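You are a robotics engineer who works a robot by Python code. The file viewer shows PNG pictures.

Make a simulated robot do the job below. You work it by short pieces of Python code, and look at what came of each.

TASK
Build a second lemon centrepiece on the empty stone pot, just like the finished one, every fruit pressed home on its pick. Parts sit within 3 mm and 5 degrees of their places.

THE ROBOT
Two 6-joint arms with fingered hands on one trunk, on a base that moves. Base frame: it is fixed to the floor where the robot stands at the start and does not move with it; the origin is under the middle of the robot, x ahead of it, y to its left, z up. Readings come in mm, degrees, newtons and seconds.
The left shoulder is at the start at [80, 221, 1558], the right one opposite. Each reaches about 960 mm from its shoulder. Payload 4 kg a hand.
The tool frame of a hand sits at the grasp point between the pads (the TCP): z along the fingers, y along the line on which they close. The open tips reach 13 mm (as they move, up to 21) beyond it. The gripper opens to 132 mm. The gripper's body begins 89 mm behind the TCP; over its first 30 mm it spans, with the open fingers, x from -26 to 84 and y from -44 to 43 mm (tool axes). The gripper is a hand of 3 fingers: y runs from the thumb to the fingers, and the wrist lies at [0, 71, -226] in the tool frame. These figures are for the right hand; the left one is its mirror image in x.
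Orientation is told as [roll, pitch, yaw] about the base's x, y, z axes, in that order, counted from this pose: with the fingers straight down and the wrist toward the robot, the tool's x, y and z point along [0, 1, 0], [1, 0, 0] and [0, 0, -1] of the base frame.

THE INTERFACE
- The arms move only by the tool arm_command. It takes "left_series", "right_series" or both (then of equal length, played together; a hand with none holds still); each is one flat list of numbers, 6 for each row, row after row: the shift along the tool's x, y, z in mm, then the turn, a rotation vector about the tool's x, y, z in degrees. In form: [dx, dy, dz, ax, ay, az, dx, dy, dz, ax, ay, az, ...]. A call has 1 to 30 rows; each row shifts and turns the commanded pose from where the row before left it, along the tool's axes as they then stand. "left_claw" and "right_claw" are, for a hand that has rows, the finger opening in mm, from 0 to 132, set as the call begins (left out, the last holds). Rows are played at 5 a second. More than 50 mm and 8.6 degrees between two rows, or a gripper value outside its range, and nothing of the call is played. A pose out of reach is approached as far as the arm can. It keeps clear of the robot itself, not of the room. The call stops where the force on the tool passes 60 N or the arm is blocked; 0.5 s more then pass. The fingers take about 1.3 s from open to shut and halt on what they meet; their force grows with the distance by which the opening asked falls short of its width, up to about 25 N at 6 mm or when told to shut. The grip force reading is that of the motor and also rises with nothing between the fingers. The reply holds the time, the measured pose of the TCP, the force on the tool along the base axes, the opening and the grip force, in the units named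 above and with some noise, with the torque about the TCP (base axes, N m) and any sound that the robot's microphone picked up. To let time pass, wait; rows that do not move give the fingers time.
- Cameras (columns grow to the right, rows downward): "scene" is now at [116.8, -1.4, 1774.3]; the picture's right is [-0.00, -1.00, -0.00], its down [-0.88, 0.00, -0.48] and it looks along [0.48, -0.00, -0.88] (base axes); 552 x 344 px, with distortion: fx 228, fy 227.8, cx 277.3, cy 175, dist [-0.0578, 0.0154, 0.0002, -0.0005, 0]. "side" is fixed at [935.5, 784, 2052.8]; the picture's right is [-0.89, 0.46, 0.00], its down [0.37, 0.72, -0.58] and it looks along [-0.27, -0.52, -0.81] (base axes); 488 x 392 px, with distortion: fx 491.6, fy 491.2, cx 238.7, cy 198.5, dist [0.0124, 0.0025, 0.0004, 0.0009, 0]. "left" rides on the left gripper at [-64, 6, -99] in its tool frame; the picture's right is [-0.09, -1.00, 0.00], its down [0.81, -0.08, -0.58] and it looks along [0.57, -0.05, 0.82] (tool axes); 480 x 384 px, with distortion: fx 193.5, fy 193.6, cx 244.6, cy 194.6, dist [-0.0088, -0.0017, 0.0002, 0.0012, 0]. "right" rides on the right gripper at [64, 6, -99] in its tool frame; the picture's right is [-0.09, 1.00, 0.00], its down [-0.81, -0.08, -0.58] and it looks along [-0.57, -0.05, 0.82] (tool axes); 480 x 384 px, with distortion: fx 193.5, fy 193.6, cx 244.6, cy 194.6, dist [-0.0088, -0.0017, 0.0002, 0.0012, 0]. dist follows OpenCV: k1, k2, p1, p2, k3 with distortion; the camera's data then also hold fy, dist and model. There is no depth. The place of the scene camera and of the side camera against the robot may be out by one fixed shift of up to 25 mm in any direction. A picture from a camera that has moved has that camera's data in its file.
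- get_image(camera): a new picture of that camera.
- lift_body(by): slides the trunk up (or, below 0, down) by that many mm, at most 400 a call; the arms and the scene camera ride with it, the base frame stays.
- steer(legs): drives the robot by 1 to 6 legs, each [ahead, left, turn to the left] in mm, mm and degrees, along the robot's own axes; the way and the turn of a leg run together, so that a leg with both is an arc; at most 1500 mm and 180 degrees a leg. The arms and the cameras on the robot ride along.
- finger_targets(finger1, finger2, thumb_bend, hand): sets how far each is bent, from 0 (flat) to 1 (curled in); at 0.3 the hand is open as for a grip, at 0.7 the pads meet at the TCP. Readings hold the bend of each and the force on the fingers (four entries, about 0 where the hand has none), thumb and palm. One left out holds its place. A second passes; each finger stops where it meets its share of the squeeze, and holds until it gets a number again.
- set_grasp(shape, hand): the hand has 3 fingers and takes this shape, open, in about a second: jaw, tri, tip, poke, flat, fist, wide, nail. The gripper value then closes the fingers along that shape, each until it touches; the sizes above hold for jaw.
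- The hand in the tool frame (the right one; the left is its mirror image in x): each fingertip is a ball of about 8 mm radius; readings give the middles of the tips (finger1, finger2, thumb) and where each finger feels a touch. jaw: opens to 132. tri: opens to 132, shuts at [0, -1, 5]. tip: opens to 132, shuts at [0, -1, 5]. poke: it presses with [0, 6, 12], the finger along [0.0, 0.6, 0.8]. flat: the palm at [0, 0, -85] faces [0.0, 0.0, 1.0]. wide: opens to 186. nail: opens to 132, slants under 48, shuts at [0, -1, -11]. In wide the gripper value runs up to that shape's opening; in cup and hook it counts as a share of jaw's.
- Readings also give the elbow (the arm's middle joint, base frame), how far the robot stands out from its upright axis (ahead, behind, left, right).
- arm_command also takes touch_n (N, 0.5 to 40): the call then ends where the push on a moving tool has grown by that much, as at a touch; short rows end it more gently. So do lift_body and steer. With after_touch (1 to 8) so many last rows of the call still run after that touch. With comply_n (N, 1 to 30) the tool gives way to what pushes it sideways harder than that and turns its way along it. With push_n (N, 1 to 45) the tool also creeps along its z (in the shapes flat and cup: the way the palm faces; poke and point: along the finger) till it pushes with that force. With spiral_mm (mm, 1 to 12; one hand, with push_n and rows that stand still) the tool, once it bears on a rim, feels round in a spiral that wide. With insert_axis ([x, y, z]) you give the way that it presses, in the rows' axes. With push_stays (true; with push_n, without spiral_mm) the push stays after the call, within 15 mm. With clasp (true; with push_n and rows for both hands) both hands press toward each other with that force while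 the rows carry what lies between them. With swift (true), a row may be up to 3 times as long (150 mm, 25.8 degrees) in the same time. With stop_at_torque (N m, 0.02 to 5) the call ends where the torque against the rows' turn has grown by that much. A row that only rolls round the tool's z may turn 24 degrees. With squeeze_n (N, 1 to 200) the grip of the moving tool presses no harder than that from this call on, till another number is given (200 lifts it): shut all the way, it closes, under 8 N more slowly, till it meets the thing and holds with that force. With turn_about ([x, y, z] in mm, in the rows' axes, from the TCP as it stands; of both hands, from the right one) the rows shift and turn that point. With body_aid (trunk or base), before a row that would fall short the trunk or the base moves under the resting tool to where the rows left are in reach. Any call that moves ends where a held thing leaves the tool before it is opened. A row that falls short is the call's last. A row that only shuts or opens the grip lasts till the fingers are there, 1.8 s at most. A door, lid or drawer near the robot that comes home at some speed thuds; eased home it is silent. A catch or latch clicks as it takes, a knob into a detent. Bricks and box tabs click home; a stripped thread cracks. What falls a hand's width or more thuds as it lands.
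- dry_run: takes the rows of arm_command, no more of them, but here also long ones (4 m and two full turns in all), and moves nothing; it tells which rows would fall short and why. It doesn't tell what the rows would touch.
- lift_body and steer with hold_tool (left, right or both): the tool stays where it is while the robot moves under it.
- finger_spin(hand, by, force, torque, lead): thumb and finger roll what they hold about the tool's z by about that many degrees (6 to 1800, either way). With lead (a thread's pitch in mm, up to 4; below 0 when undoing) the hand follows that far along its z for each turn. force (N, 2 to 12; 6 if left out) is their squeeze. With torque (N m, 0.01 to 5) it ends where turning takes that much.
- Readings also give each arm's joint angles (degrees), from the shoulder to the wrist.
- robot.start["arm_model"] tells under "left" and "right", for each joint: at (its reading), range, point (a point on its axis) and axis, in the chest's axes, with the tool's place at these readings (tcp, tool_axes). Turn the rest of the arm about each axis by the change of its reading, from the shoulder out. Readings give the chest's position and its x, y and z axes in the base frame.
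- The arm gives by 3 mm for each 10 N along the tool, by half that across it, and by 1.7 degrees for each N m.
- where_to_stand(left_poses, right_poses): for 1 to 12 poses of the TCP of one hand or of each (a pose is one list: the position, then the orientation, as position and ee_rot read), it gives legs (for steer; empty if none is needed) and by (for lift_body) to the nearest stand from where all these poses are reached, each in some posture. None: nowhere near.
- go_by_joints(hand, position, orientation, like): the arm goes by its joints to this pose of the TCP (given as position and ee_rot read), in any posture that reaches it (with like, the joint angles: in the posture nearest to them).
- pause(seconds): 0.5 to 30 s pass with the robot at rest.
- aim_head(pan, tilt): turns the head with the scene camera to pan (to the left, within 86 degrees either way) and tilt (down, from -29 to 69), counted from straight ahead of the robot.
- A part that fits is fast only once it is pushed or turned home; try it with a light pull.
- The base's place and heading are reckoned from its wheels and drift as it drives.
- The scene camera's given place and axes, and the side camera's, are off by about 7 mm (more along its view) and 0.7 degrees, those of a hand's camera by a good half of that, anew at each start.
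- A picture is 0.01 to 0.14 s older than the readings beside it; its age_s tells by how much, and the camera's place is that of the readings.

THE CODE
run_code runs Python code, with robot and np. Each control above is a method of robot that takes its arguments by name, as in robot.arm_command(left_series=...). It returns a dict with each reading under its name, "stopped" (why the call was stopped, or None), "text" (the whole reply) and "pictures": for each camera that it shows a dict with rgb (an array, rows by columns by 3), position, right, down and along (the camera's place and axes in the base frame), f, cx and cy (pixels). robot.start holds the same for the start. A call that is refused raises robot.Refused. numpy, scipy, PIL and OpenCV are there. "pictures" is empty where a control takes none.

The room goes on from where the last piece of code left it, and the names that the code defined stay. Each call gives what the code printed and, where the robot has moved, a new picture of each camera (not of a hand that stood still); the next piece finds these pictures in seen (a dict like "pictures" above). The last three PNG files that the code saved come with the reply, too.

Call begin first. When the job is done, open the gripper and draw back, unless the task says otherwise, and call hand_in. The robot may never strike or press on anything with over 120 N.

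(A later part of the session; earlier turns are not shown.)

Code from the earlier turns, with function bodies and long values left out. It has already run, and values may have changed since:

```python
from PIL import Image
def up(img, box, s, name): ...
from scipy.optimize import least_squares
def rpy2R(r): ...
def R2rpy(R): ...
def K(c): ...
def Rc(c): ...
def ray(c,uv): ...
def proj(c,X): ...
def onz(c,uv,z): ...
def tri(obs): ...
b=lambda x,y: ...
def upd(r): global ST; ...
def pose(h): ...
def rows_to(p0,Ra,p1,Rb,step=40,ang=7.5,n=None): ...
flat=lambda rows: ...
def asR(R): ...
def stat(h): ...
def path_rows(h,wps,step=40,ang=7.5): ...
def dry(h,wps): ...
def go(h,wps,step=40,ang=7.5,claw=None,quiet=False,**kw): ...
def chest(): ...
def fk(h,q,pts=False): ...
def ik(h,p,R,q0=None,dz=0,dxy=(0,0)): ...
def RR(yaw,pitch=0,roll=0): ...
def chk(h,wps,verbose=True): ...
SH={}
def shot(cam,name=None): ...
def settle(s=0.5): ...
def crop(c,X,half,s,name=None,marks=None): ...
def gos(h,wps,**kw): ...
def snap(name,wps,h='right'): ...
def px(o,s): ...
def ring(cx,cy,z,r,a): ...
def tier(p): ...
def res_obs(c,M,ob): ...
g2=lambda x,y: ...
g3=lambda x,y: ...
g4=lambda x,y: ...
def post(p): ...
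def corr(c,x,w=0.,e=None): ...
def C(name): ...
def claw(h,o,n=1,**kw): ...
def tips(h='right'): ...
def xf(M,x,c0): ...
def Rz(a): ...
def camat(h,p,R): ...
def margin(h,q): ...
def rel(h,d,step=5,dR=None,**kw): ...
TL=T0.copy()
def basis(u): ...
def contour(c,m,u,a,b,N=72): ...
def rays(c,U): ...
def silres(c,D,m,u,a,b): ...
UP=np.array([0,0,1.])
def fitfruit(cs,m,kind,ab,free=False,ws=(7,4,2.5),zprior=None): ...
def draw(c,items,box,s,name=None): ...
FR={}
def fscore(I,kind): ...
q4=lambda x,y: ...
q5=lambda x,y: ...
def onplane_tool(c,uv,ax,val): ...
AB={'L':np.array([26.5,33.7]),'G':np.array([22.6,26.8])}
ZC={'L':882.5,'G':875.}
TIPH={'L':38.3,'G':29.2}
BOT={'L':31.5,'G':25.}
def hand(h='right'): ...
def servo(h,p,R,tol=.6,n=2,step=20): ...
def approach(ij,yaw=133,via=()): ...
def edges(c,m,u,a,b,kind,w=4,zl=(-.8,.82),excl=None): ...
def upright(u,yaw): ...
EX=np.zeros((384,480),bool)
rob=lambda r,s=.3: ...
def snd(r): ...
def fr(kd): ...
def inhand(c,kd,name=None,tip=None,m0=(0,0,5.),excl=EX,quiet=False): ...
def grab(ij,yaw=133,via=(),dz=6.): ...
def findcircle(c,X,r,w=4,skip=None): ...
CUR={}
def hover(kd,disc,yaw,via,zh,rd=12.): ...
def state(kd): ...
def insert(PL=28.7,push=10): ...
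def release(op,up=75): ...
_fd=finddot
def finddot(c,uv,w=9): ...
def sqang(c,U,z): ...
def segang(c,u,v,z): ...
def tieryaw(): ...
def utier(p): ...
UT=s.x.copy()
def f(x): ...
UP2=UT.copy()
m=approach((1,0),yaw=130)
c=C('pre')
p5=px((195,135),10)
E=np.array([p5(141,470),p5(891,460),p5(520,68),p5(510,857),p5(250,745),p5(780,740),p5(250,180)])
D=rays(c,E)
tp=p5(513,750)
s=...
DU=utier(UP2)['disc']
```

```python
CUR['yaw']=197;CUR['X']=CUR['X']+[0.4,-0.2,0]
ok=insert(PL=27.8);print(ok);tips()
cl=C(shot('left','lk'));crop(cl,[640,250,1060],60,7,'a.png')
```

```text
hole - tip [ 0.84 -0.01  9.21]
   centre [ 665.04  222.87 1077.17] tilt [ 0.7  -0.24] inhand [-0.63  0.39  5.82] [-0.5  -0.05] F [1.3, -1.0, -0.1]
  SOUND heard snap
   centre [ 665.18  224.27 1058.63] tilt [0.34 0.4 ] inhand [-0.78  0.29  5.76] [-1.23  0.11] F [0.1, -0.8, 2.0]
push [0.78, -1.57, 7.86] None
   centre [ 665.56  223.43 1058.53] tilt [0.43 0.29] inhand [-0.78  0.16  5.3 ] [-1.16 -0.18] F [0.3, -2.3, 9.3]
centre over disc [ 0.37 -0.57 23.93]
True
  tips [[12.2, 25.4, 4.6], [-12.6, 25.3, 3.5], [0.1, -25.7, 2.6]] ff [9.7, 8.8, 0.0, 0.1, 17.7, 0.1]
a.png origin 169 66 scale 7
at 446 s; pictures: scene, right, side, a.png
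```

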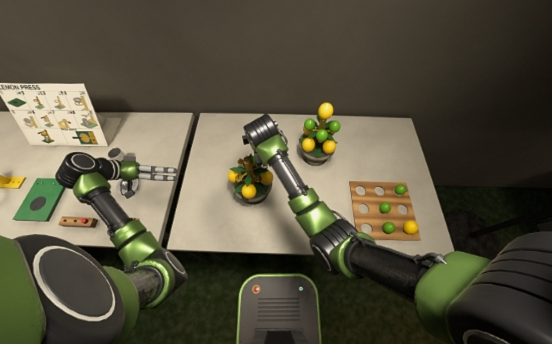

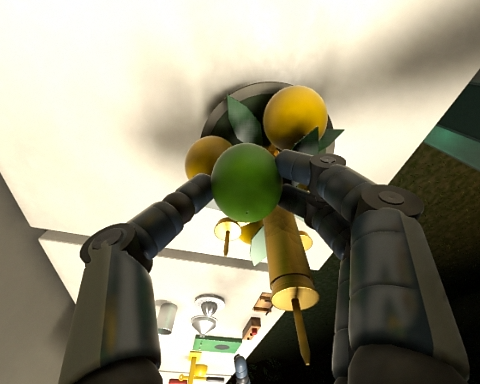

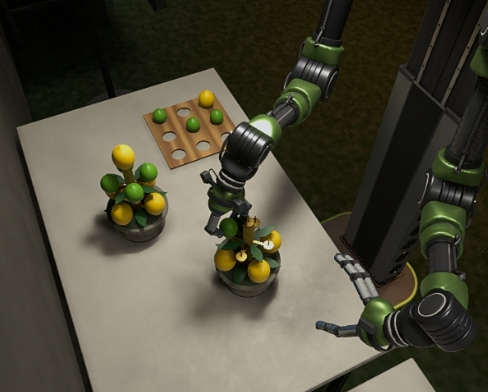

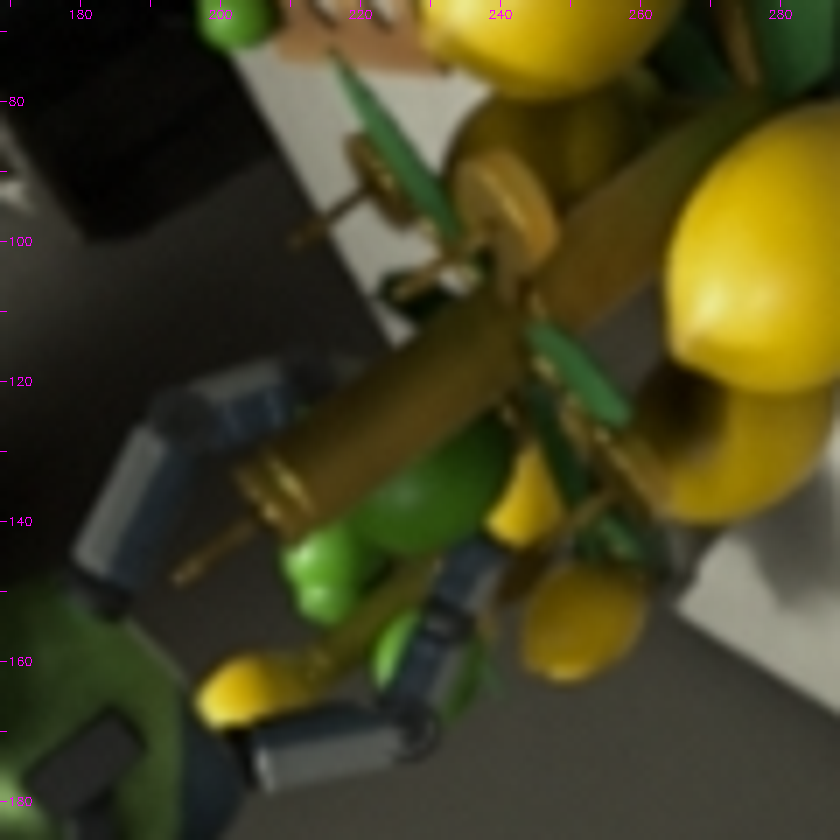

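```python
BOT['G']=24.5;ZC['G']=876.
if release(56,100):
    ok=grab((1,1),via=[([630,130,1170],RR(175)),([560,-80,1110],RR(140)),([540,-230,1020],RR(128))],yaw=125,dz=5.5)
    if ok: hover('G',DU[1],204,[([540,-100,1100],RR(145,-5)),([570,150,1195],RR(175)),([DU[1,0],DU[1,1]+5,1195],RR(200))],1140,rd=12.6)
```

```text
right t 452.5 p [665.6, 223.2, 1163.0] r [-1.0, -0.7, -162.7] F [0.6, -0.1, -1.1] T [-0.01, 0.01, -0.04] open 55.0 g 0.1 q [-32.7, 24.7, 0.0, 99.2, -9.0, -85.3, -166.7] stop None
fruit [ 536.96 -295.87  876.     23.     27.  ] [72] 0.37 shift [-0.46 -0.55 -0.  ]
in hand: centre [-0.97 -2.02  5.33] tilt deg [-0.77 -0.24] sq 0.973 hole [-0.64 -1.92 29.82] n 62 res 0.14 dot [241.68 212.9 ] 0.076
in hand: centre [-0.96  0.9   5.34] tilt deg [-0.41 -0.11] sq 0.978 hole [-0.78  0.95 29.84] n 58 res 0.12 dot [247.57 212.2 ] 0.051
right t 469.6 p [539.8, -295.5, 981.5] r [-0.1, -0.2, 125.1] F [0.1, -0.3, -0.1] T [-0.02, -0.01, 0.02] open 37.2 g 18.0 q [28.0, -3.6, 0.0, 104.4, -18.5, -65.3, -150.6] stop None
  tips [[11.8, 27.5, 5.9], [-12.1, 26.8, 4.6], [-0.5, -25.4, 3.4]] ff [8.3, 8.5, 0.1, 0.0, 16.9, 0.0]
right t 475.0 p [596.5, 298.0, 1139.9] r [-0.1, -0.1, -156.2] F [-0.4, 0.0, 0.0] T [0.03, -0.01, 0.02] open 37.0 g 17.5 q [-44.1, 21.7, 0.0, 99.2, -13.0, -82.8, -162.5] stop None
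in hand: centre [-1.54  1.18  4.31] tilt deg [0.53 1.06] sq 0.914 hole [-1.77  0.73 28.81] n 40 res 0.18 dot [249.37 213.59] 0.07
disc [ 596.31  296.19 1034.6 ] r 12.57 res 0.25 shift [-1.31 -0.21  0.  ]
at 475 s; pictures: scene, right, side, b.png, a.png
```

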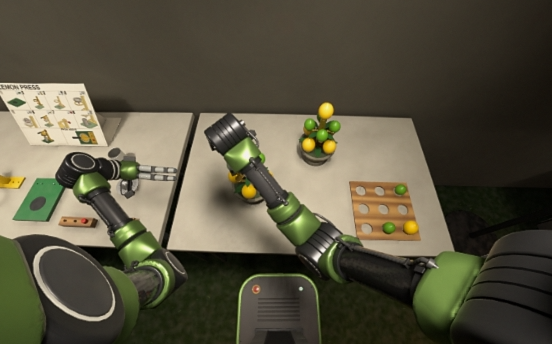

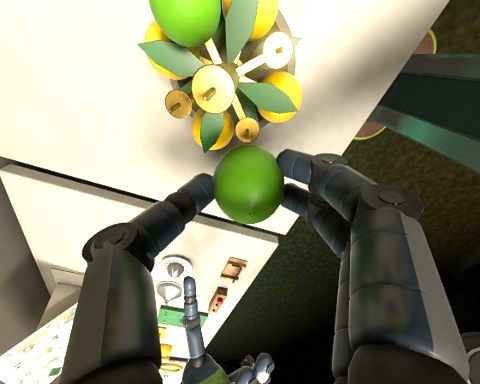

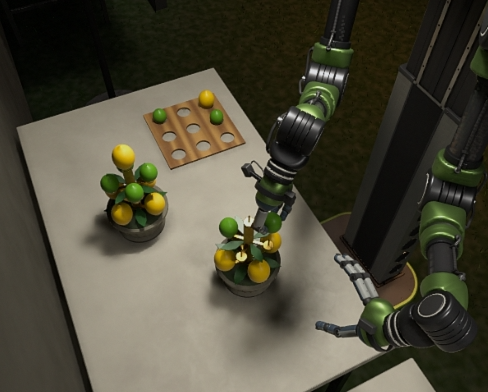

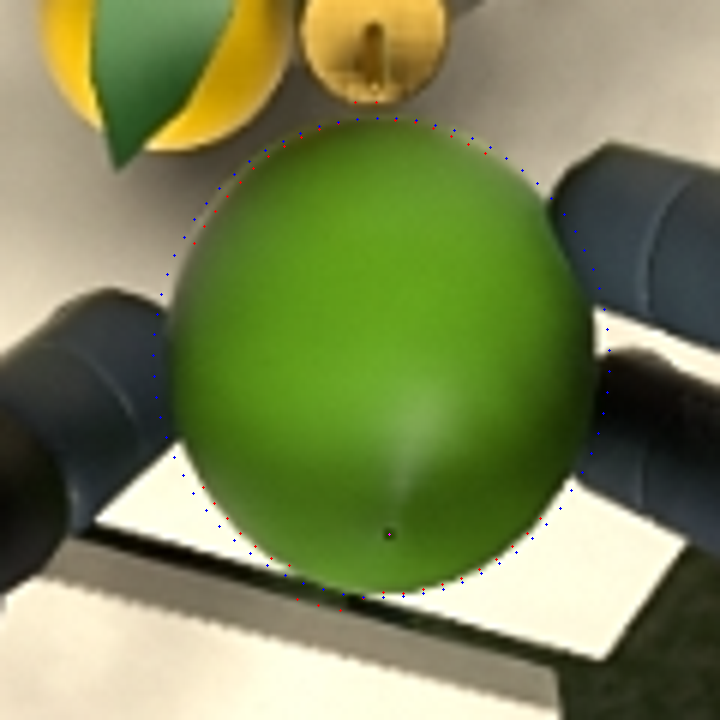

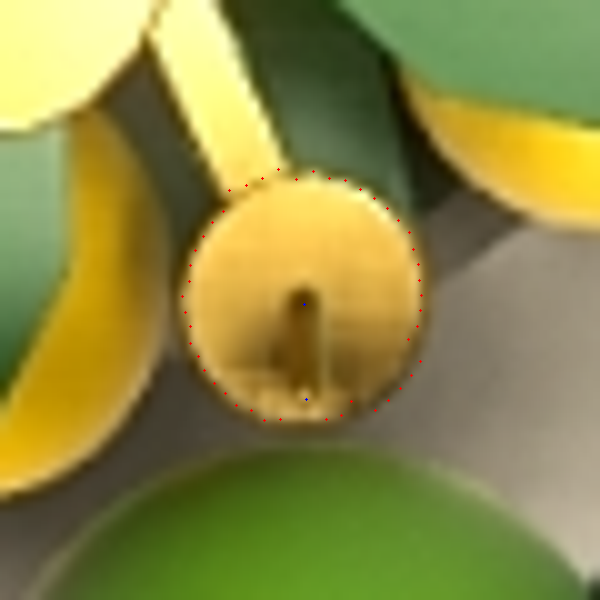

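```python
ok=insert(PL=27.8);print(ok);tips()
cl=C(shot('left','lk'));crop(cl,[620,280,1080],60,7,'a.png')
```

```text
hole - tip [0.37 1.74 7.  ]
   centre [ 599.08  297.52 1076.06] tilt [0.56 1.59] inhand [-1.14  0.8   4.23] [-0.87 -0.03] F [-1.4, -0.8, -0.1]
  SOUND heard snap
   centre [ 597.69  296.44 1059.46] tilt [0.08 0.69] inhand [-1.32  0.83  4.19] [-0.2   0.51] F [0.2, 0.5, 2.5]
push [-1.44, 0.77, 8.06] None
   centre [ 597.18  297.05 1059.12] tilt [-0.14  0.95] inhand [-1.32  1.15  3.57] [-0.23  0.42] F [-0.5, 0.7, 9.0]
centre over disc [ 0.87  0.86 24.52]
True
  tips [[12.2, 26.4, 4.0], [-11.7, 26.3, 5.4], [-0.5, -25.9, 3.5]] ff [9.2, 10.3, 0.1, 0.0, 17.9, 0.0]
a.png origin 161 67 scale 7
at 491 s; pictures: scene, right, side, a.png
```

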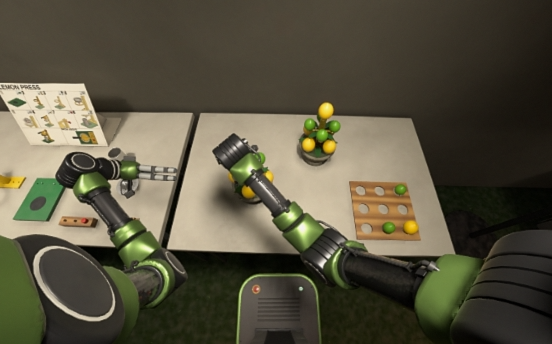

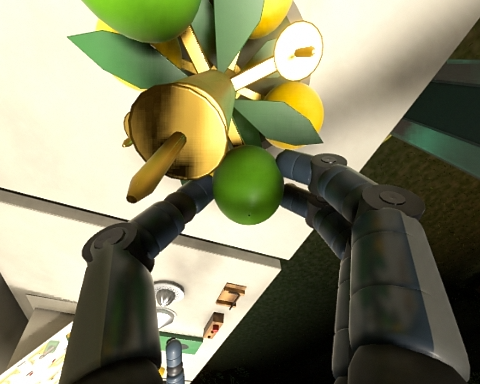

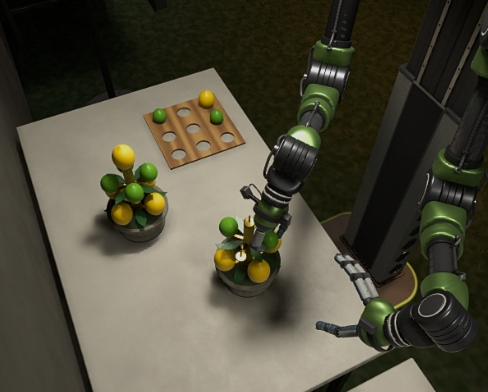

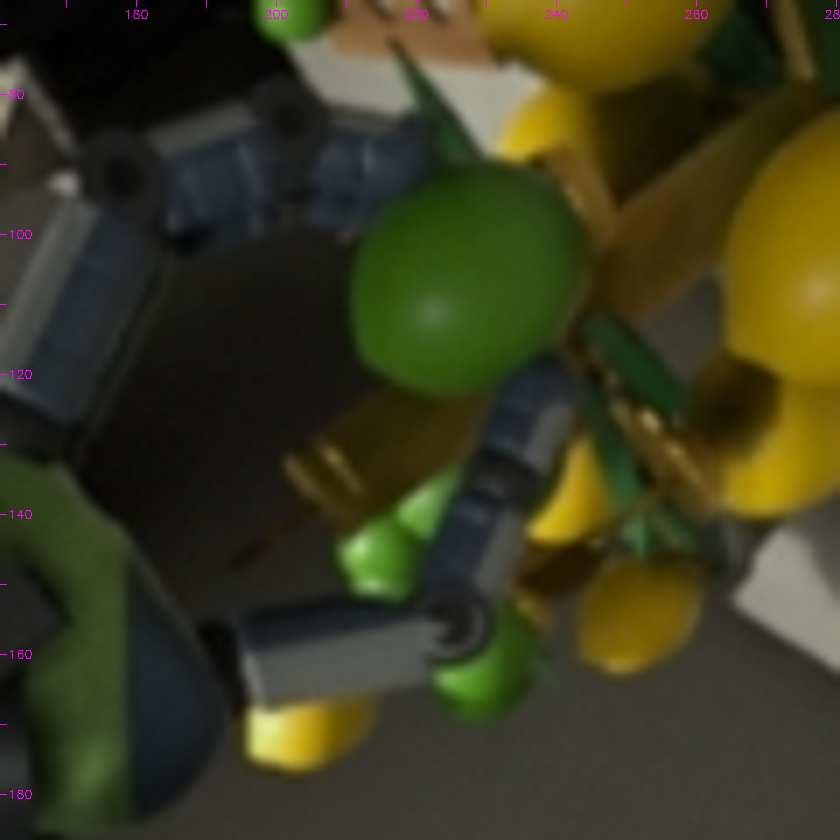

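```python
for yaw in(133,138,143): print(yaw,ik('right',[595,225,1125],RR(yaw),[-40,20,0,90,-40,-100,-110]))
if release(56,125):
    ok=grab((0,1),via=[([570,180,1185],RR(175)),([530,-60,1120],RR(140,-5)),([470,-240,1020],RR(120))],yaw=115,dz=5.5)
    if ok: hover('G',DU[2],140,[([500,-100,1080],RR(135,-5)),([560,130,1125],RR(148)),([580,195,1125],RR(144))],1122,rd=12.6)
```

```text
133 (array([ -43.  ,   23.21,    0.  ,   93.83,  -43.13, -110.45, -108.09]), np.float64(2.666930638610035e-13))
138 (array([ -42.97,   22.32,    0.  ,   95.21,  -42.07, -107.78, -111.91]), np.float64(2.625965191866741e-13))
143 (array([ -42.88,   21.45,    0.  ,   96.56,  -40.79, -105.14, -115.75]), np.float64(3.519166164771636e-13))
right t 498.0 p [598.9, 297.1, 1189.1] r [0.6, -0.6, -155.9] F [-0.6, 0.2, -0.3] T [0.03, -0.01, 0.0] open 55.9 g 0.2 q [-43.8, 25.7, 0.0, 102.3, -12.9, -90.4, -164.9] stop None
fruit [ 451.92 -292.57  876.01   23.     27.  ] [72] 0.33 shift [-0.2  -0.31  0.01]
in hand: centre [-0.48  0.08  6.75] tilt deg [0.16 0.11] sq 0.972 hole [-0.55  0.03 31.25] n 56 res 0.15 dot [246.04 209.32] 0.034
right t 514.7 p [451.7, -294.0, 981.0] r [0.1, 0.2, 115.2] F [0.4, 0.2, 0.3] T [0.01, -0.01, 0.01] open 37.8 g 18.2 q [33.6, -14.4, 0.0, 114.4, -21.5, -65.8, -145.7] stop None
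  tips [[12.0, 26.2, 5.8], [-11.8, 25.9, 5.3], [-0.3, -26.0, 3.4]] ff [8.1, 7.4, 0.1, 0.1, 15.5, 0.1]
right t 519.3 p [599.5, 227.1, 1126.0] r [-0.1, -0.3, 139.9] F [0.8, -0.8, -0.7] T [-0.02, -0.02, 0.03] open 38.1 g 17.8 q [-43.1, 22.2, 0.0, 96.0, -41.6, -107.1, -113.3] stop None
in hand: centre [-0.83  0.35  5.38] tilt deg [-0.41  1.1 ] sq 0.882 hole [-0.66 -0.12 29.88] n 41 res 0.22 dot [247.68 211.93] 0.08
disc [ 594.25  225.76 1034.6 ] r 12.61 res 0.13 shift [-0.65  0.23  0.  ]
at 519 s; pictures: scene, right, side, b.png, a.png
```

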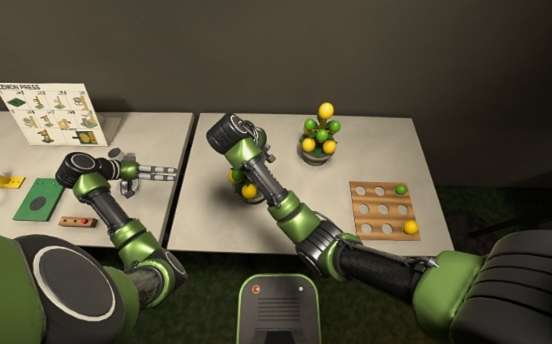

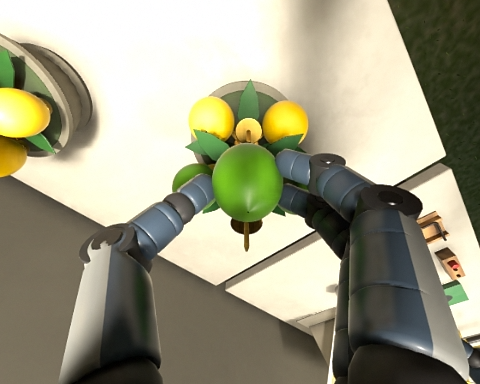

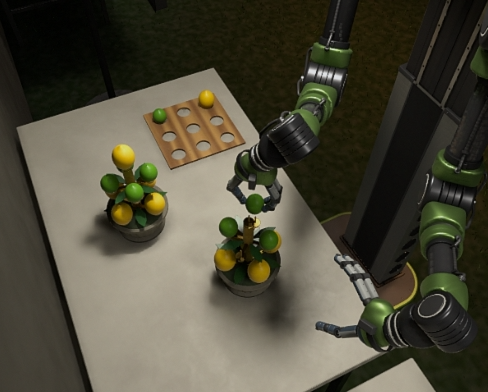

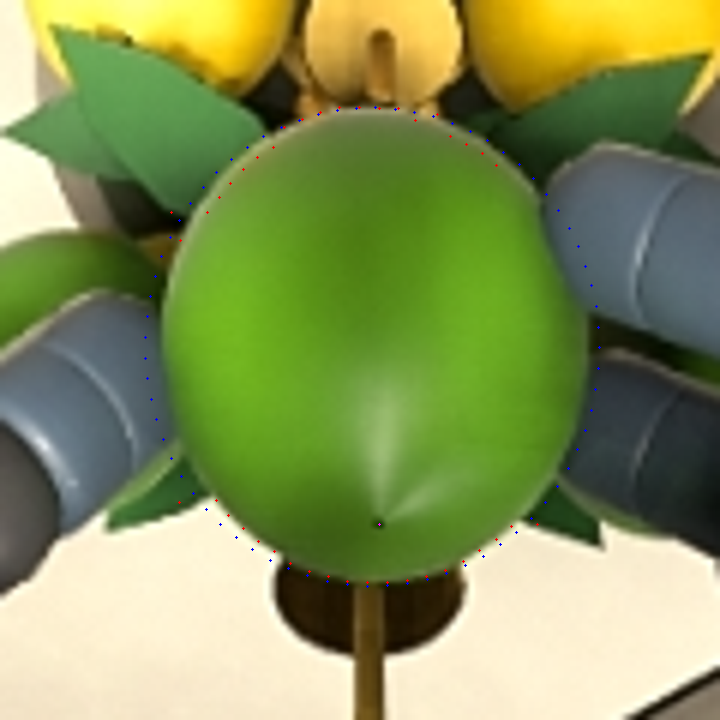

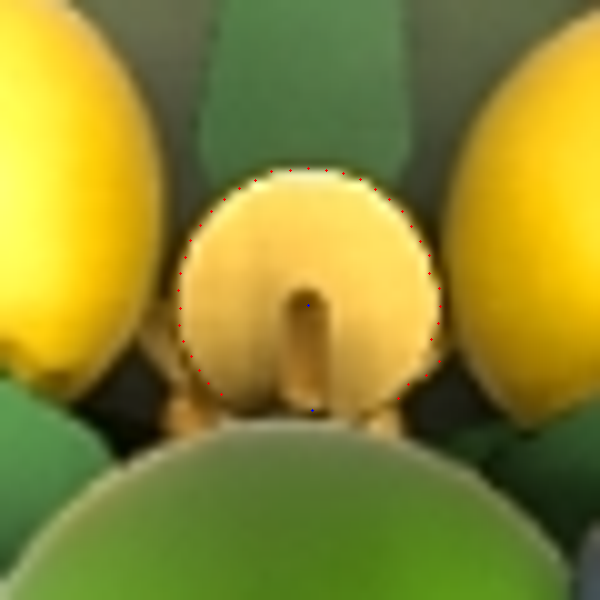

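```python
CUR['yaw']=135
ok=insert(PL=27.8);print(ok);tips()
```

```text
hole - tip [0.06 0.53 6.84]
   centre [ 594.25  225.07 1074.08] tilt [ 0.8  -0.15] inhand [-0.76  0.51  5.8 ] [-1.04  0.46] F [-0.4, 0.0, 0.1]
  SOUND heard snap
   centre [ 594.12  225.54 1060.02] tilt [ 1.03 -0.81] inhand [-1.    0.32  5.84] [-0.79 -0.3 ] F [0.0, 1.1, 4.7]
push [-1.09, -1.18, 8.13] None
   centre [ 593.9   226.16 1058.66] tilt [ 0.44 -1.27] inhand [-1.01  0.36  5.64] [-0.14 -0.3 ] F [-1.0, -0.5, 10.0]
centre over disc [-0.35  0.41 24.06]
True
  tips [[12.1, 24.9, 4.1], [-12.2, 25.2, 3.8], [-0.2, -25.3, 3.5]] ff [9.5, 9.0, 0.1, 0.0, 17.8, 0.0]
at 533 s; pictures: scene, right, side
```

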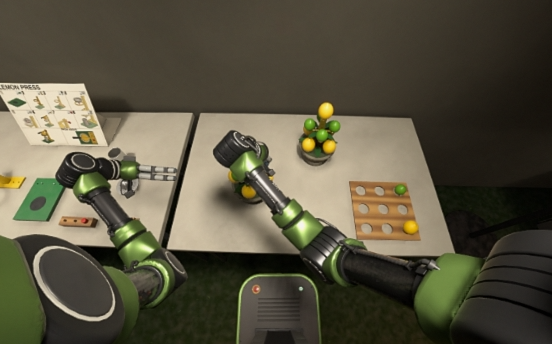

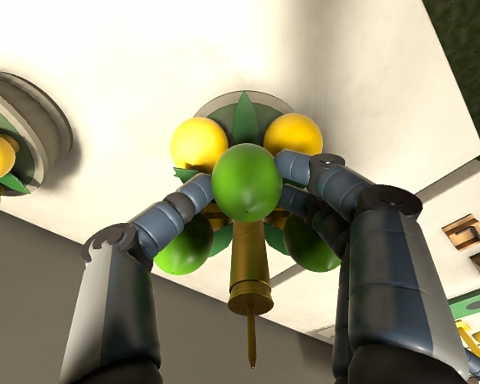

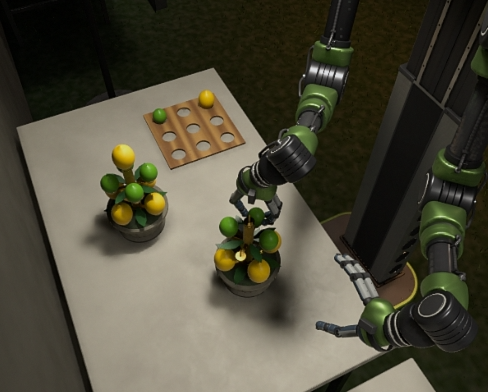

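```python
if release(55,58):
    ok=grab((2,2),via=[([565,160,1130],RR(146)),([560,-80,1100],RR(135,-5)),([600,-310,1020],RR(120))],yaw=115,dz=5.5)
    if ok: hover('G',DU[0],140,[([570,-150,1100],RR(135,-5)),([600,130,1195],RR(160)),([DU[0,0]+3,DU[0,1]+3,1195],RR(158)),([DU[0,0]+2,DU[0,1]+2,1160],RR(148))],1130,rd=12.6)
```

```text
right t 540.0 p [593.2, 223.2, 1123.4] r [-0.6, -1.1, 134.9] F [-0.5, -0.8, 0.0] T [0.02, 0.02, -0.03] open 54.2 g 0.1 q [-43.1, 21.9, 0.0, 96.3, -41.9, -109.9, -109.4] stop None
fruit [ 619.25 -383.64  876.     22.55   27.  ] [72] 0.19 shift [-0.42 -0.01 -0.  ]
in hand: centre [-0.88  0.41  6.18] tilt deg [-2.55 -2.93] sq 0.993 hole [ 0.21  1.66 30.63] n 70 res 0.18 dot [243.98 212.81] 0.012
right t 556.3 p [619.5, -383.4, 978.4] r [0.1, 0.4, 114.6] F [-0.5, 0.4, -1.0] T [0.01, 0.02, -0.02] open 37.2 g 18.0 q [31.4, 14.6, 0.0, 82.0, -23.9, -63.6, -141.6] stop None
  tips [[11.6, 26.0, 4.8], [-11.6, 25.3, 4.6], [-0.9, -24.5, 2.8]] ff [8.2, 8.7, 0.0, 0.0, 17.2, 0.0]
right t 563.5 p [664.9, 292.7, 1133.5] r [0.2, -0.2, 140.0] F [-0.2, 0.0, -0.7] T [-0.02, 0.0, 0.02] open 37.2 g 18.2 q [-43.6, 37.0, 0.0, 72.9, -40.4, -101.1, -107.6] stop None
in hand: centre [-1.13  0.69  4.4 ] tilt deg [-0.82  0.44] sq 0.942 hole [-0.78  0.5  28.9 ] n 40 res 0.05 dot [247.8  213.98] 0.104
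disc [ 669.66  291.37 1034.6 ] r 12.89 res 0.2 shift [ 1.16 -2.31  0.  ]
at 563 s; pictures: scene, right, side, b.png, a.png
```

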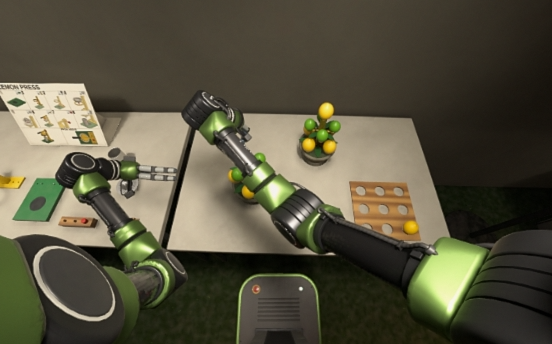

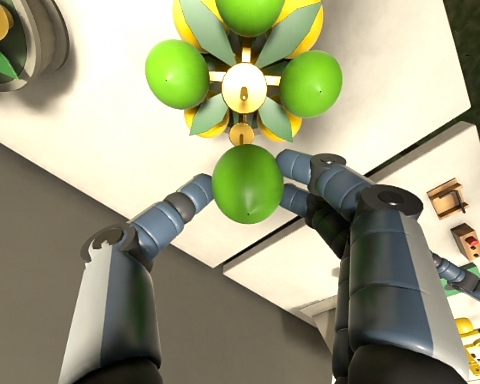

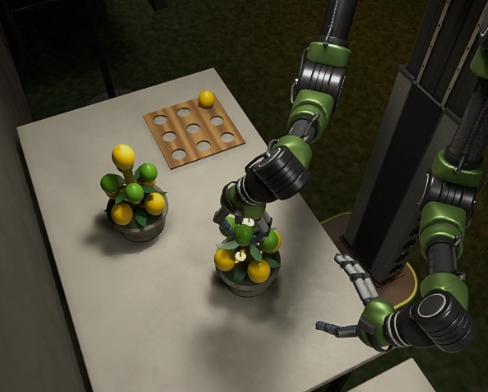

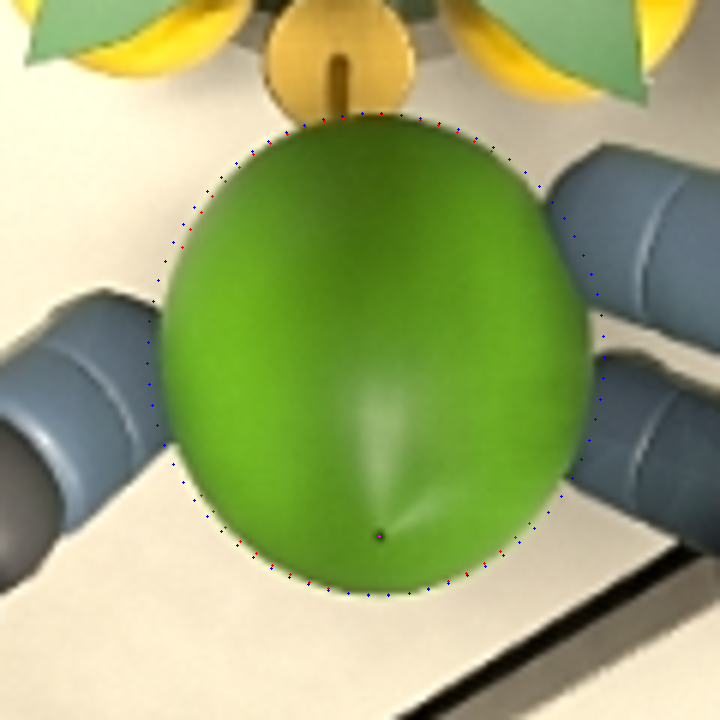

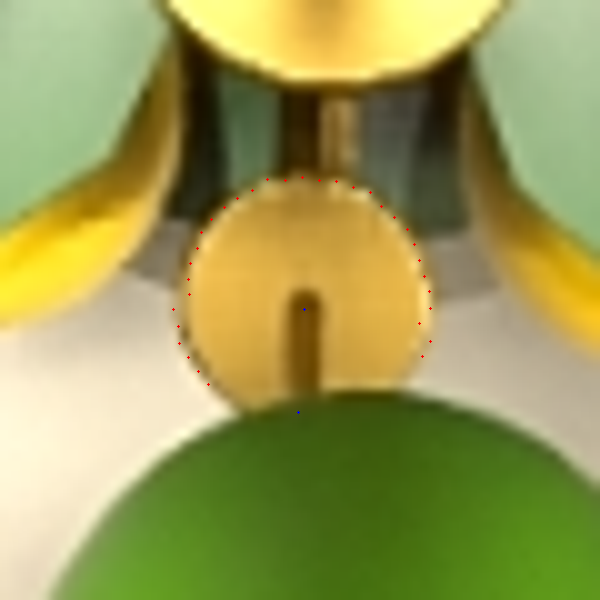

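```python
CUR['yaw']=133;CUR['X']=CUR['X']+[-0.5,0,0]
ok=insert(PL=27.8);print(ok);tips()
```

```text
hole - tip [-1.13  0.41  8.41]
   centre [ 669.1   291.13 1074.41] tilt [ 0.03 -0.29] inhand [-1.01  0.64  4.12] [-0.38  0.55] F [0.6, 0.0, -0.1]
  SOUND heard snap
   centre [ 668.85  290.24 1060.77] tilt [ 1.18 -0.14] inhand [-0.64 -0.22  3.74] [-1.47 -0.24] F [0.1, 1.0, 3.7]
push [-0.45, 0.84, 7.68] None
   centre [ 668.78  290.88 1058.89] tilt [1.72 0.66] inhand [-0.65 -0.08  3.46] [-2.44 -0.04] F [-0.9, 0.6, 9.1]
centre over disc [-0.37 -0.48 24.29]
True
  tips [[11.7, 25.0, 3.8], [-12.0, 24.9, 3.5], [-0.4, -27.0, 3.8]] ff [9.4, 9.5, 0.0, 0.1, 17.5, 0.1]
at 578 s; pictures: scene, right, side
```

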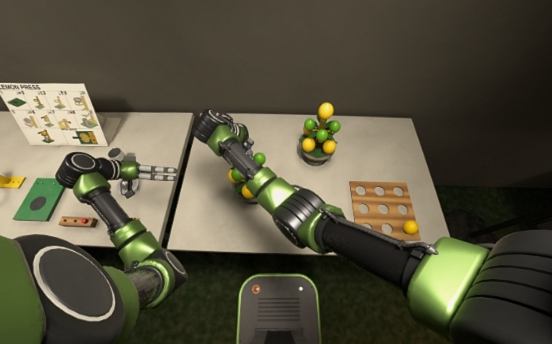

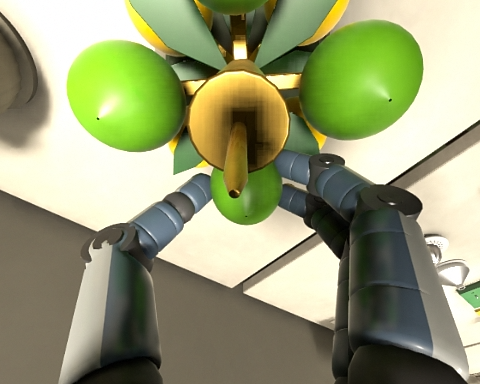

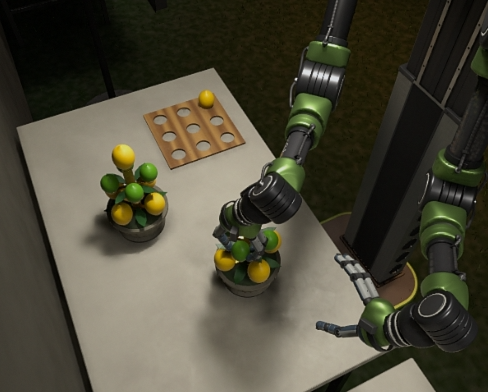

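```python
def upyaw(name=None):
    c=C(shot('right'));T=utier(UP2)['disc']+[0,0,53.5];Q=[]
    for t in T:
        u=proj(c,t)[0]
        if u[1]<8: Q.append(None);continue
        u,s_=_fd(c,u,4);X=onz(c,u,t[2]);Q.append(X);print('  ',X,round(s_,3),'az',round(np.degrees(np.arctan2(X[1]-259.7,X[0]-631.4))%90,2),'r',round(np.hypot(X[1]-259.7,X[0]-631.4),1))
    for i,j in((0,2),(1,3)):
        if Q[i] is not None and Q[j] is not None: d=Q[i]-Q[j];print('diag',round(np.degrees(np.arctan2(d[1],d[0]))%90,2),(Q[i]+Q[j])/2)
    if name: crop(c,[631,260,1070],100,5,name,marks=np.vstack([T,utier(UP2)['leaf'],utier(UP2)['top'],utier(UP2)['ttip']]))
if release(55,100):
    UP2[:3]=631.4,259.7,41.5
    snap('x1',[([660,290,1185],RR(150)),([638,268,1180],RR(165))]);upyaw('a.png')
```

```text
right t 585.4 p [669.2, 290.7, 1164.1] r [-0.6, -0.8, 132.9] F [-0.2, 0.2, -0.3] T [-0.04, 0.0, -0.03] open 55.2 g 0.0 q [-43.0, 39.5, 0.0, 73.7, -41.5, -107.2, -104.5] stop None
   [ 662.53  289.67 1088.1 ] 0.01 az 43.91 r 43.2
   [ 596.08  302.24 1088.1 ] 0.015 az 39.7 r 55.3
   [ 593.15  226.04 1088.1 ] 0.037 az 41.35 r 51.0
   [ 664.66  221.32 1088.1 ] 0.016 az 40.92 r 50.8
diag 42.52 [ 627.84  257.85 1088.1 ]
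diag 40.28 [ 630.37  261.78 1088.1 ]
a.png origin 149 21 scale 5
at 587 s; pictures: scene, right, side, a.png
```

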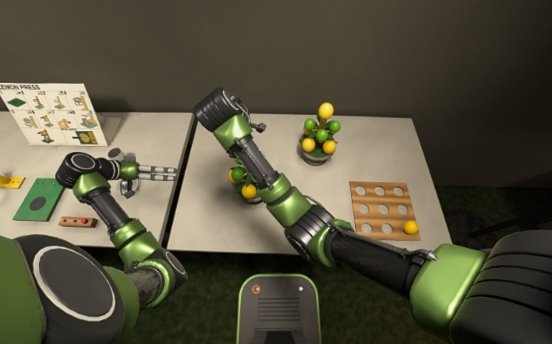

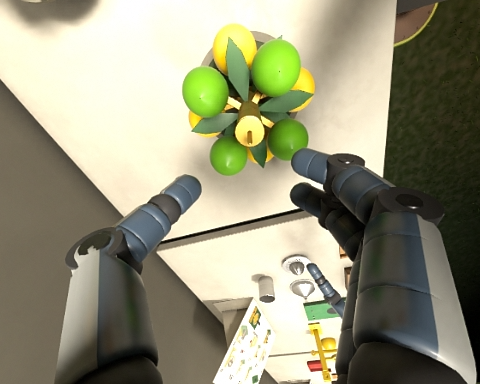

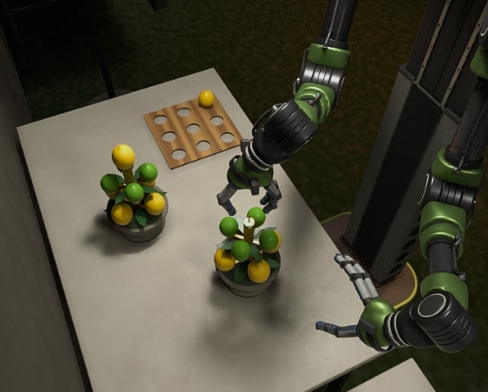

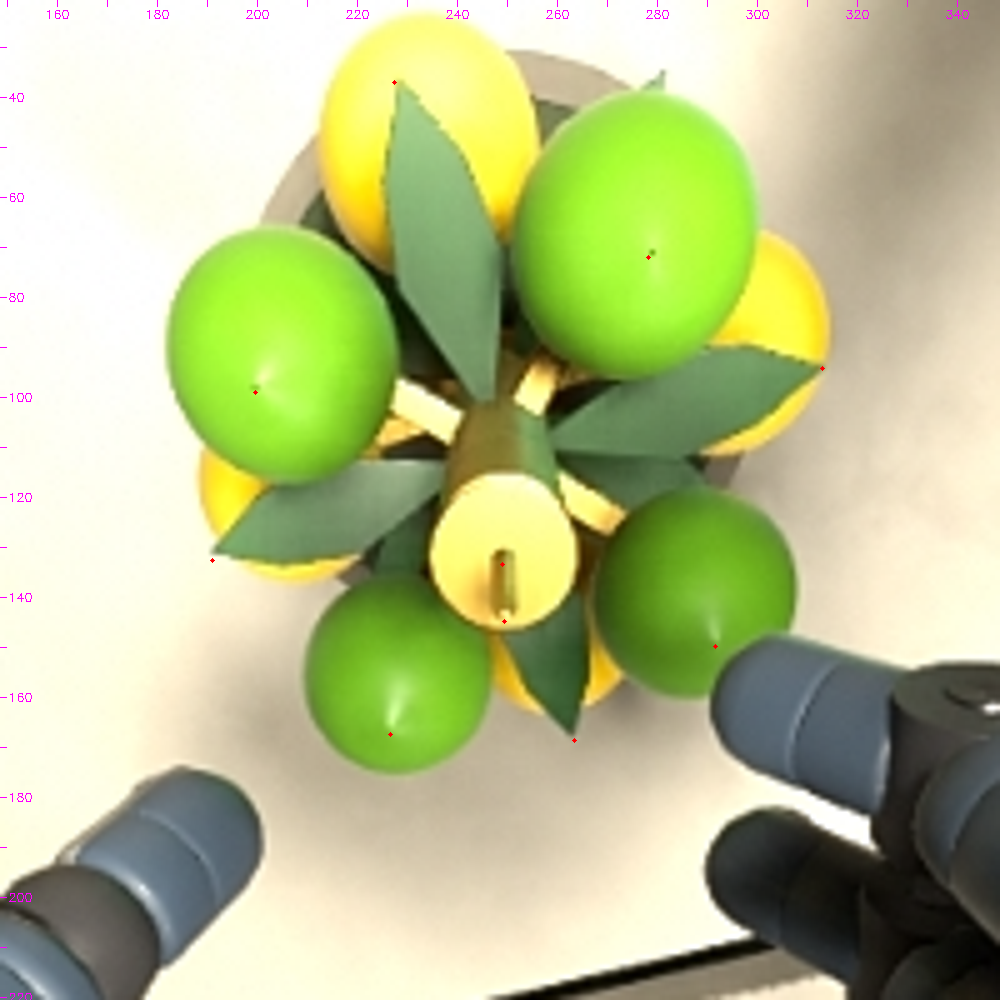

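```python
EX[:]=0;EX[152:208,268:]=1;EX[168:204,:222]=1
FR[0,2]=('L',np.array([449.1,-377.4,883.5,26.5,34]))
ok=grab((0,2),via=[([570,100,1180],RR(160,-5)),([530,-150,1100],RR(130,-5)),([470,-320,1020],RR(112))],yaw=108,dz=5.5)
if ok: hover('L',np.array([631.2,259.5,1109.5]),175,[([520,-150,1100],RR(130,-8)),([590,100,1225],RR(165,-5))],1235,rd=12.6)
```

```text
fruit [ 449.47 -377.93  883.45   26.49   34.2 ] [72] 0.26 shift [ 0.37 -0.53 -0.05]
in hand: centre [ 0.22 -0.99  6.14] tilt deg [ 0.53 -0.9 ] sq 1.006 hole [-0.09 -0.48 38.63] n 72 res 0.12 dot [242.   223.08] 0.023
in hand: centre [-0.26  0.79  5.42] tilt deg [ 0.59 -1.57] sq 1.0 hole [-0.59  1.68 37.91] n 72 res 0.12 dot [244.95 224.69] 0.025
right t 604.9 p [450.0, -377.4, 988.9] r [-0.1, 0.0, 107.8] F [0.0, -0.3, -0.5] T [0.0, 0.0, -0.02] open 44.0 g 18.0 q [44.3, -5.6, 0.0, 107.7, -19.0, -66.7, -150.1] stop None
  tips [[12.4, 30.3, 4.7], [-12.4, 30.6, 4.5], [-0.1, -29.4, 2.9]] ff [8.2, 8.0, 0.0, 0.1, 16.3, 0.0]
right t 611.2 p [629.9, 260.2, 1235.3] r [-0.1, -0.1, 175.2] F [0.0, -1.3, -2.0] T [0.01, -0.03, -0.03] open 42.7 g 17.9 q [-41.6, 31.3, 0.0, 101.7, -28.3, -101.4, -147.1] stop None
in hand: centre [-0.3   0.27  5.39] tilt deg [-0.81  0.44] sq 0.953 hole [ 0.16  0.02 37.89] n 49 res 0.05 dot [247.08 226.21] 0.081
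disc [ 631.13  259.22 1109.5 ] r 12.66 res 0.25 shift [-0.07 -0.28  0.  ]
at 611 s; pictures: scene, right, side, b.png, a.png
```

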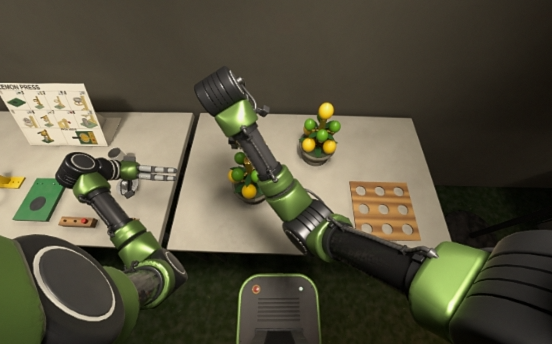

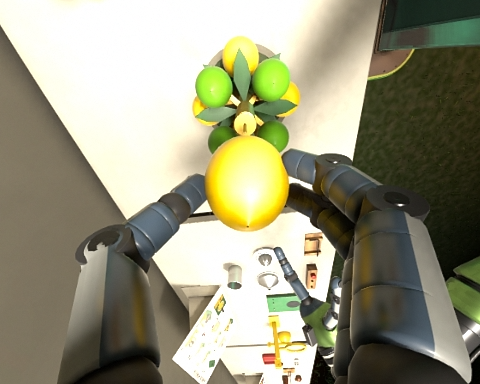

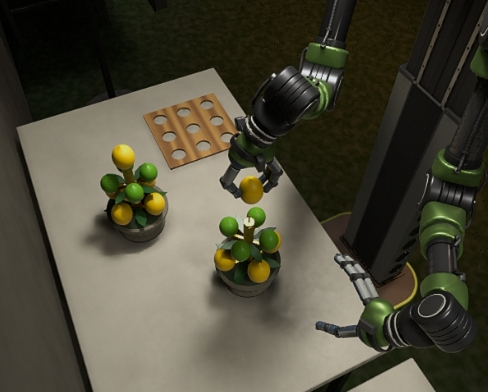

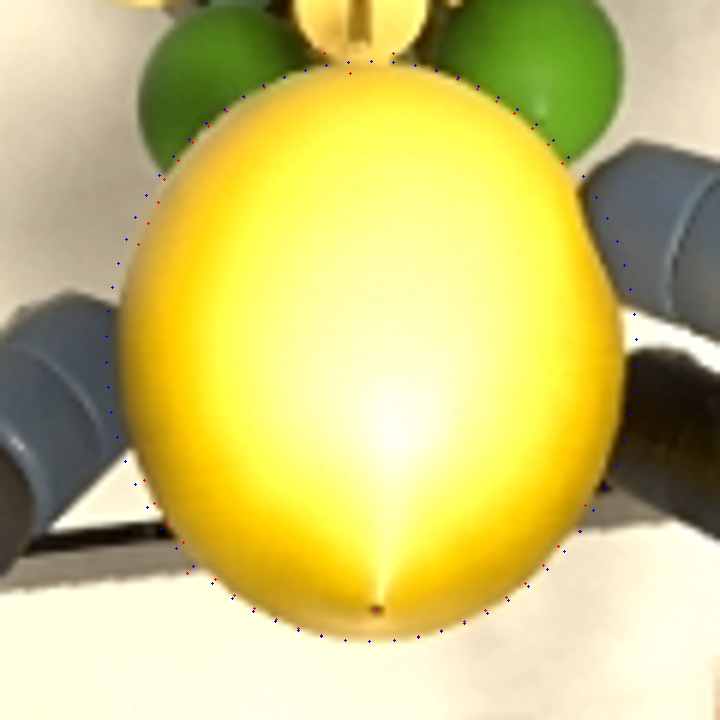

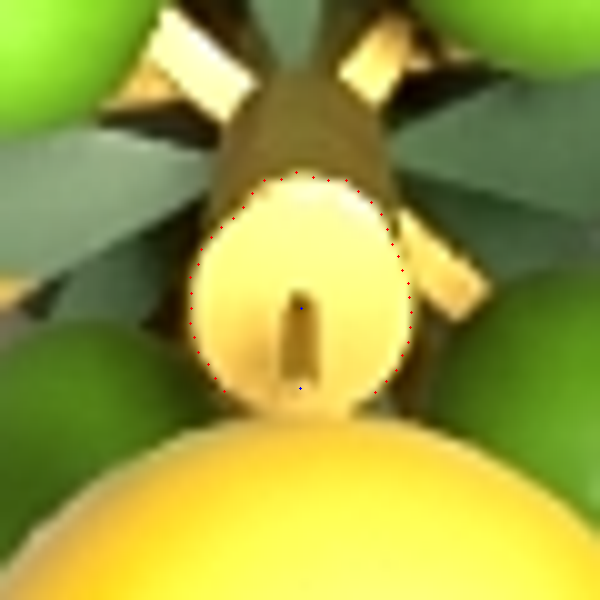

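```python
ok=insert(PL=27.8);print(ok);tips()
cl=C(shot('left','lk'));crop(cl,[631,260,1110],60,7,'a.png')
```

```text
hole - tip [ 0.52 -1.01  9.16]
   centre [ 631.08  259.2  1158.49] tilt [-0.2  -0.48] inhand [-0.26  0.27  5.03] [0.09 0.48] F [0.0, 0.0, -0.8]
  SOUND heard snap
   centre [ 630.99  257.95 1141.74] tilt [-0.02 -0.48] inhand [-0.39  0.26  5.07] [-0.01  0.29] F [-1.4, 1.4, 5.0]
push [-1.19, 1.06, 8.1] None
   centre [ 631.19  257.95 1141.6 ] tilt [ 0.26 -0.48] inhand [-0.53  0.22  4.91] [-0.08 -0.01] F [-1.6, 0.7, 9.0]
centre over disc [ 0.06 -1.27 32.1 ]
True
  tips [[12.1, 29.1, 5.1], [-11.9, 28.9, 5.1], [0.2, -29.7, 3.8]] ff [10.0, 9.9, 0.0, 0.0, 17.0, 0.1]
a.png origin 146 79 scale 7
at 627 s; pictures: scene, right, side, a.png
```

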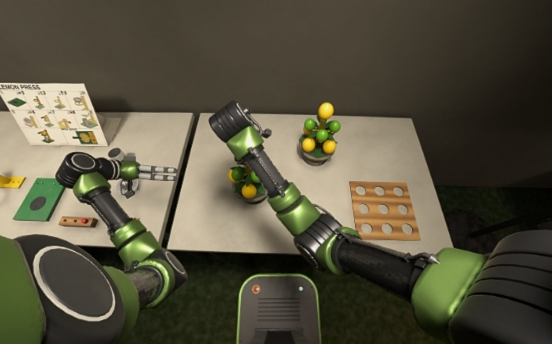

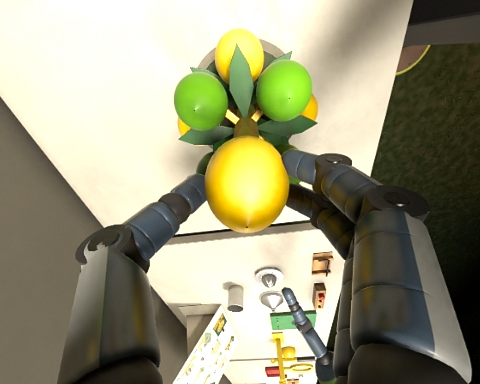

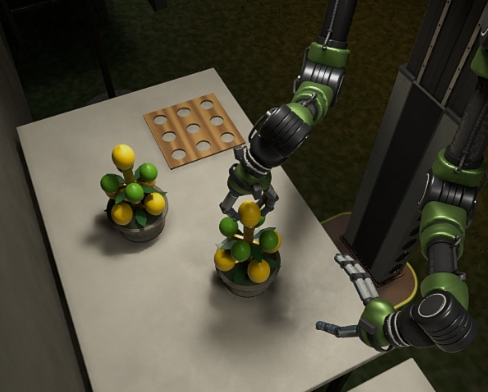

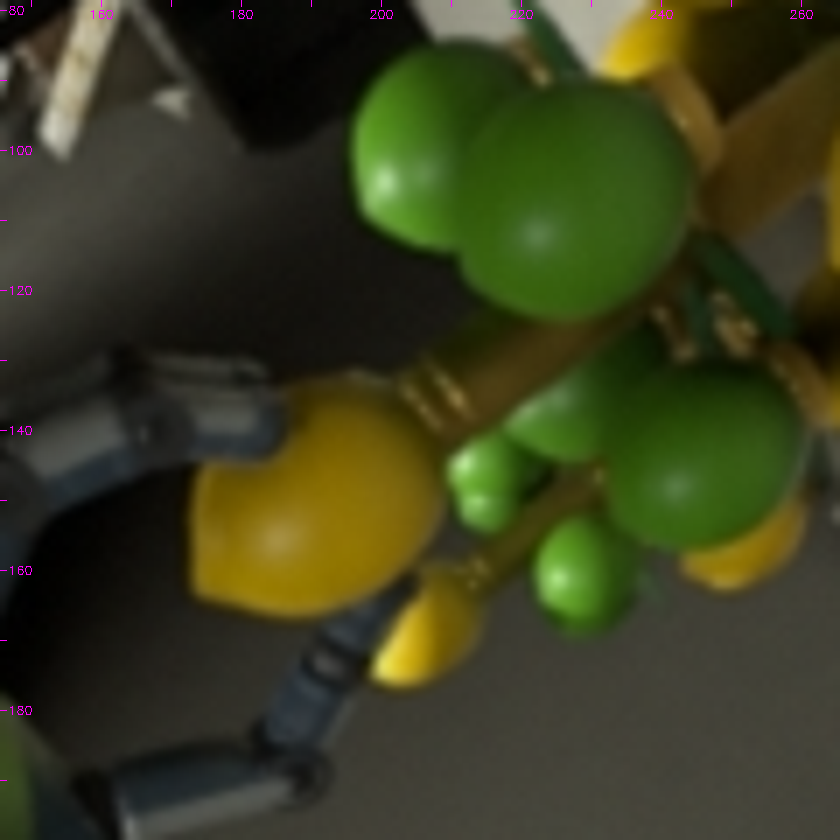

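```python
rel('right',[0,0.8,0],quiet=True)
if release(70,75):
    claw('right',132,1)
    snap('z1',[([640,280,1235],RR(170))])
    snap('z2',[([600,140,1230],RR(170,0,15)),([590,110,1080],Rz(-18)@RR(177,0,50))])
    snap('z3',[([520,90,1070],Rz(-35)@RR(177,0,50)),([490,170,1050],Rz(-55)@RR(177,0,50))])
    TL[2]=-3.2;UP2[:3]=631.3,259.7,41.8
    TP=np.vstack([tier(TL)['disc']+[0,0,71.8],utier(UP2)['disc']+[0,0,53.5],[[631.3,259.7,1180.5]]])
    MK=np.vstack([TP,tier(TL)['leaf'],utier(UP2)['leaf']])
    crop(C('z1'),[631,260,1070],75,7,'a.png',marks=MK)
    for k,n in(('z2','b.png'),('z3','c.png')):
        if k in SH: Image.fromarray(crop(C(k),[631,260,1050],135,4,marks=MK)[::-1,::-1]).save(n)
```

```text
right t 633.9 p [629.6, 256.3, 1222.3] r [-0.3, -0.3, 174.7] F [-0.5, 0.0, 0.7] T [-0.03, -0.02, 0.02] open 69.5 g 0.1 q [-41.3, 29.9, 0.0, 101.7, -28.0, -100.2, -146.0] stop None
a.png origin 172 22 scale 7
at 642 s; pictures: scene, right, side, a.png, b.png, c.png
```

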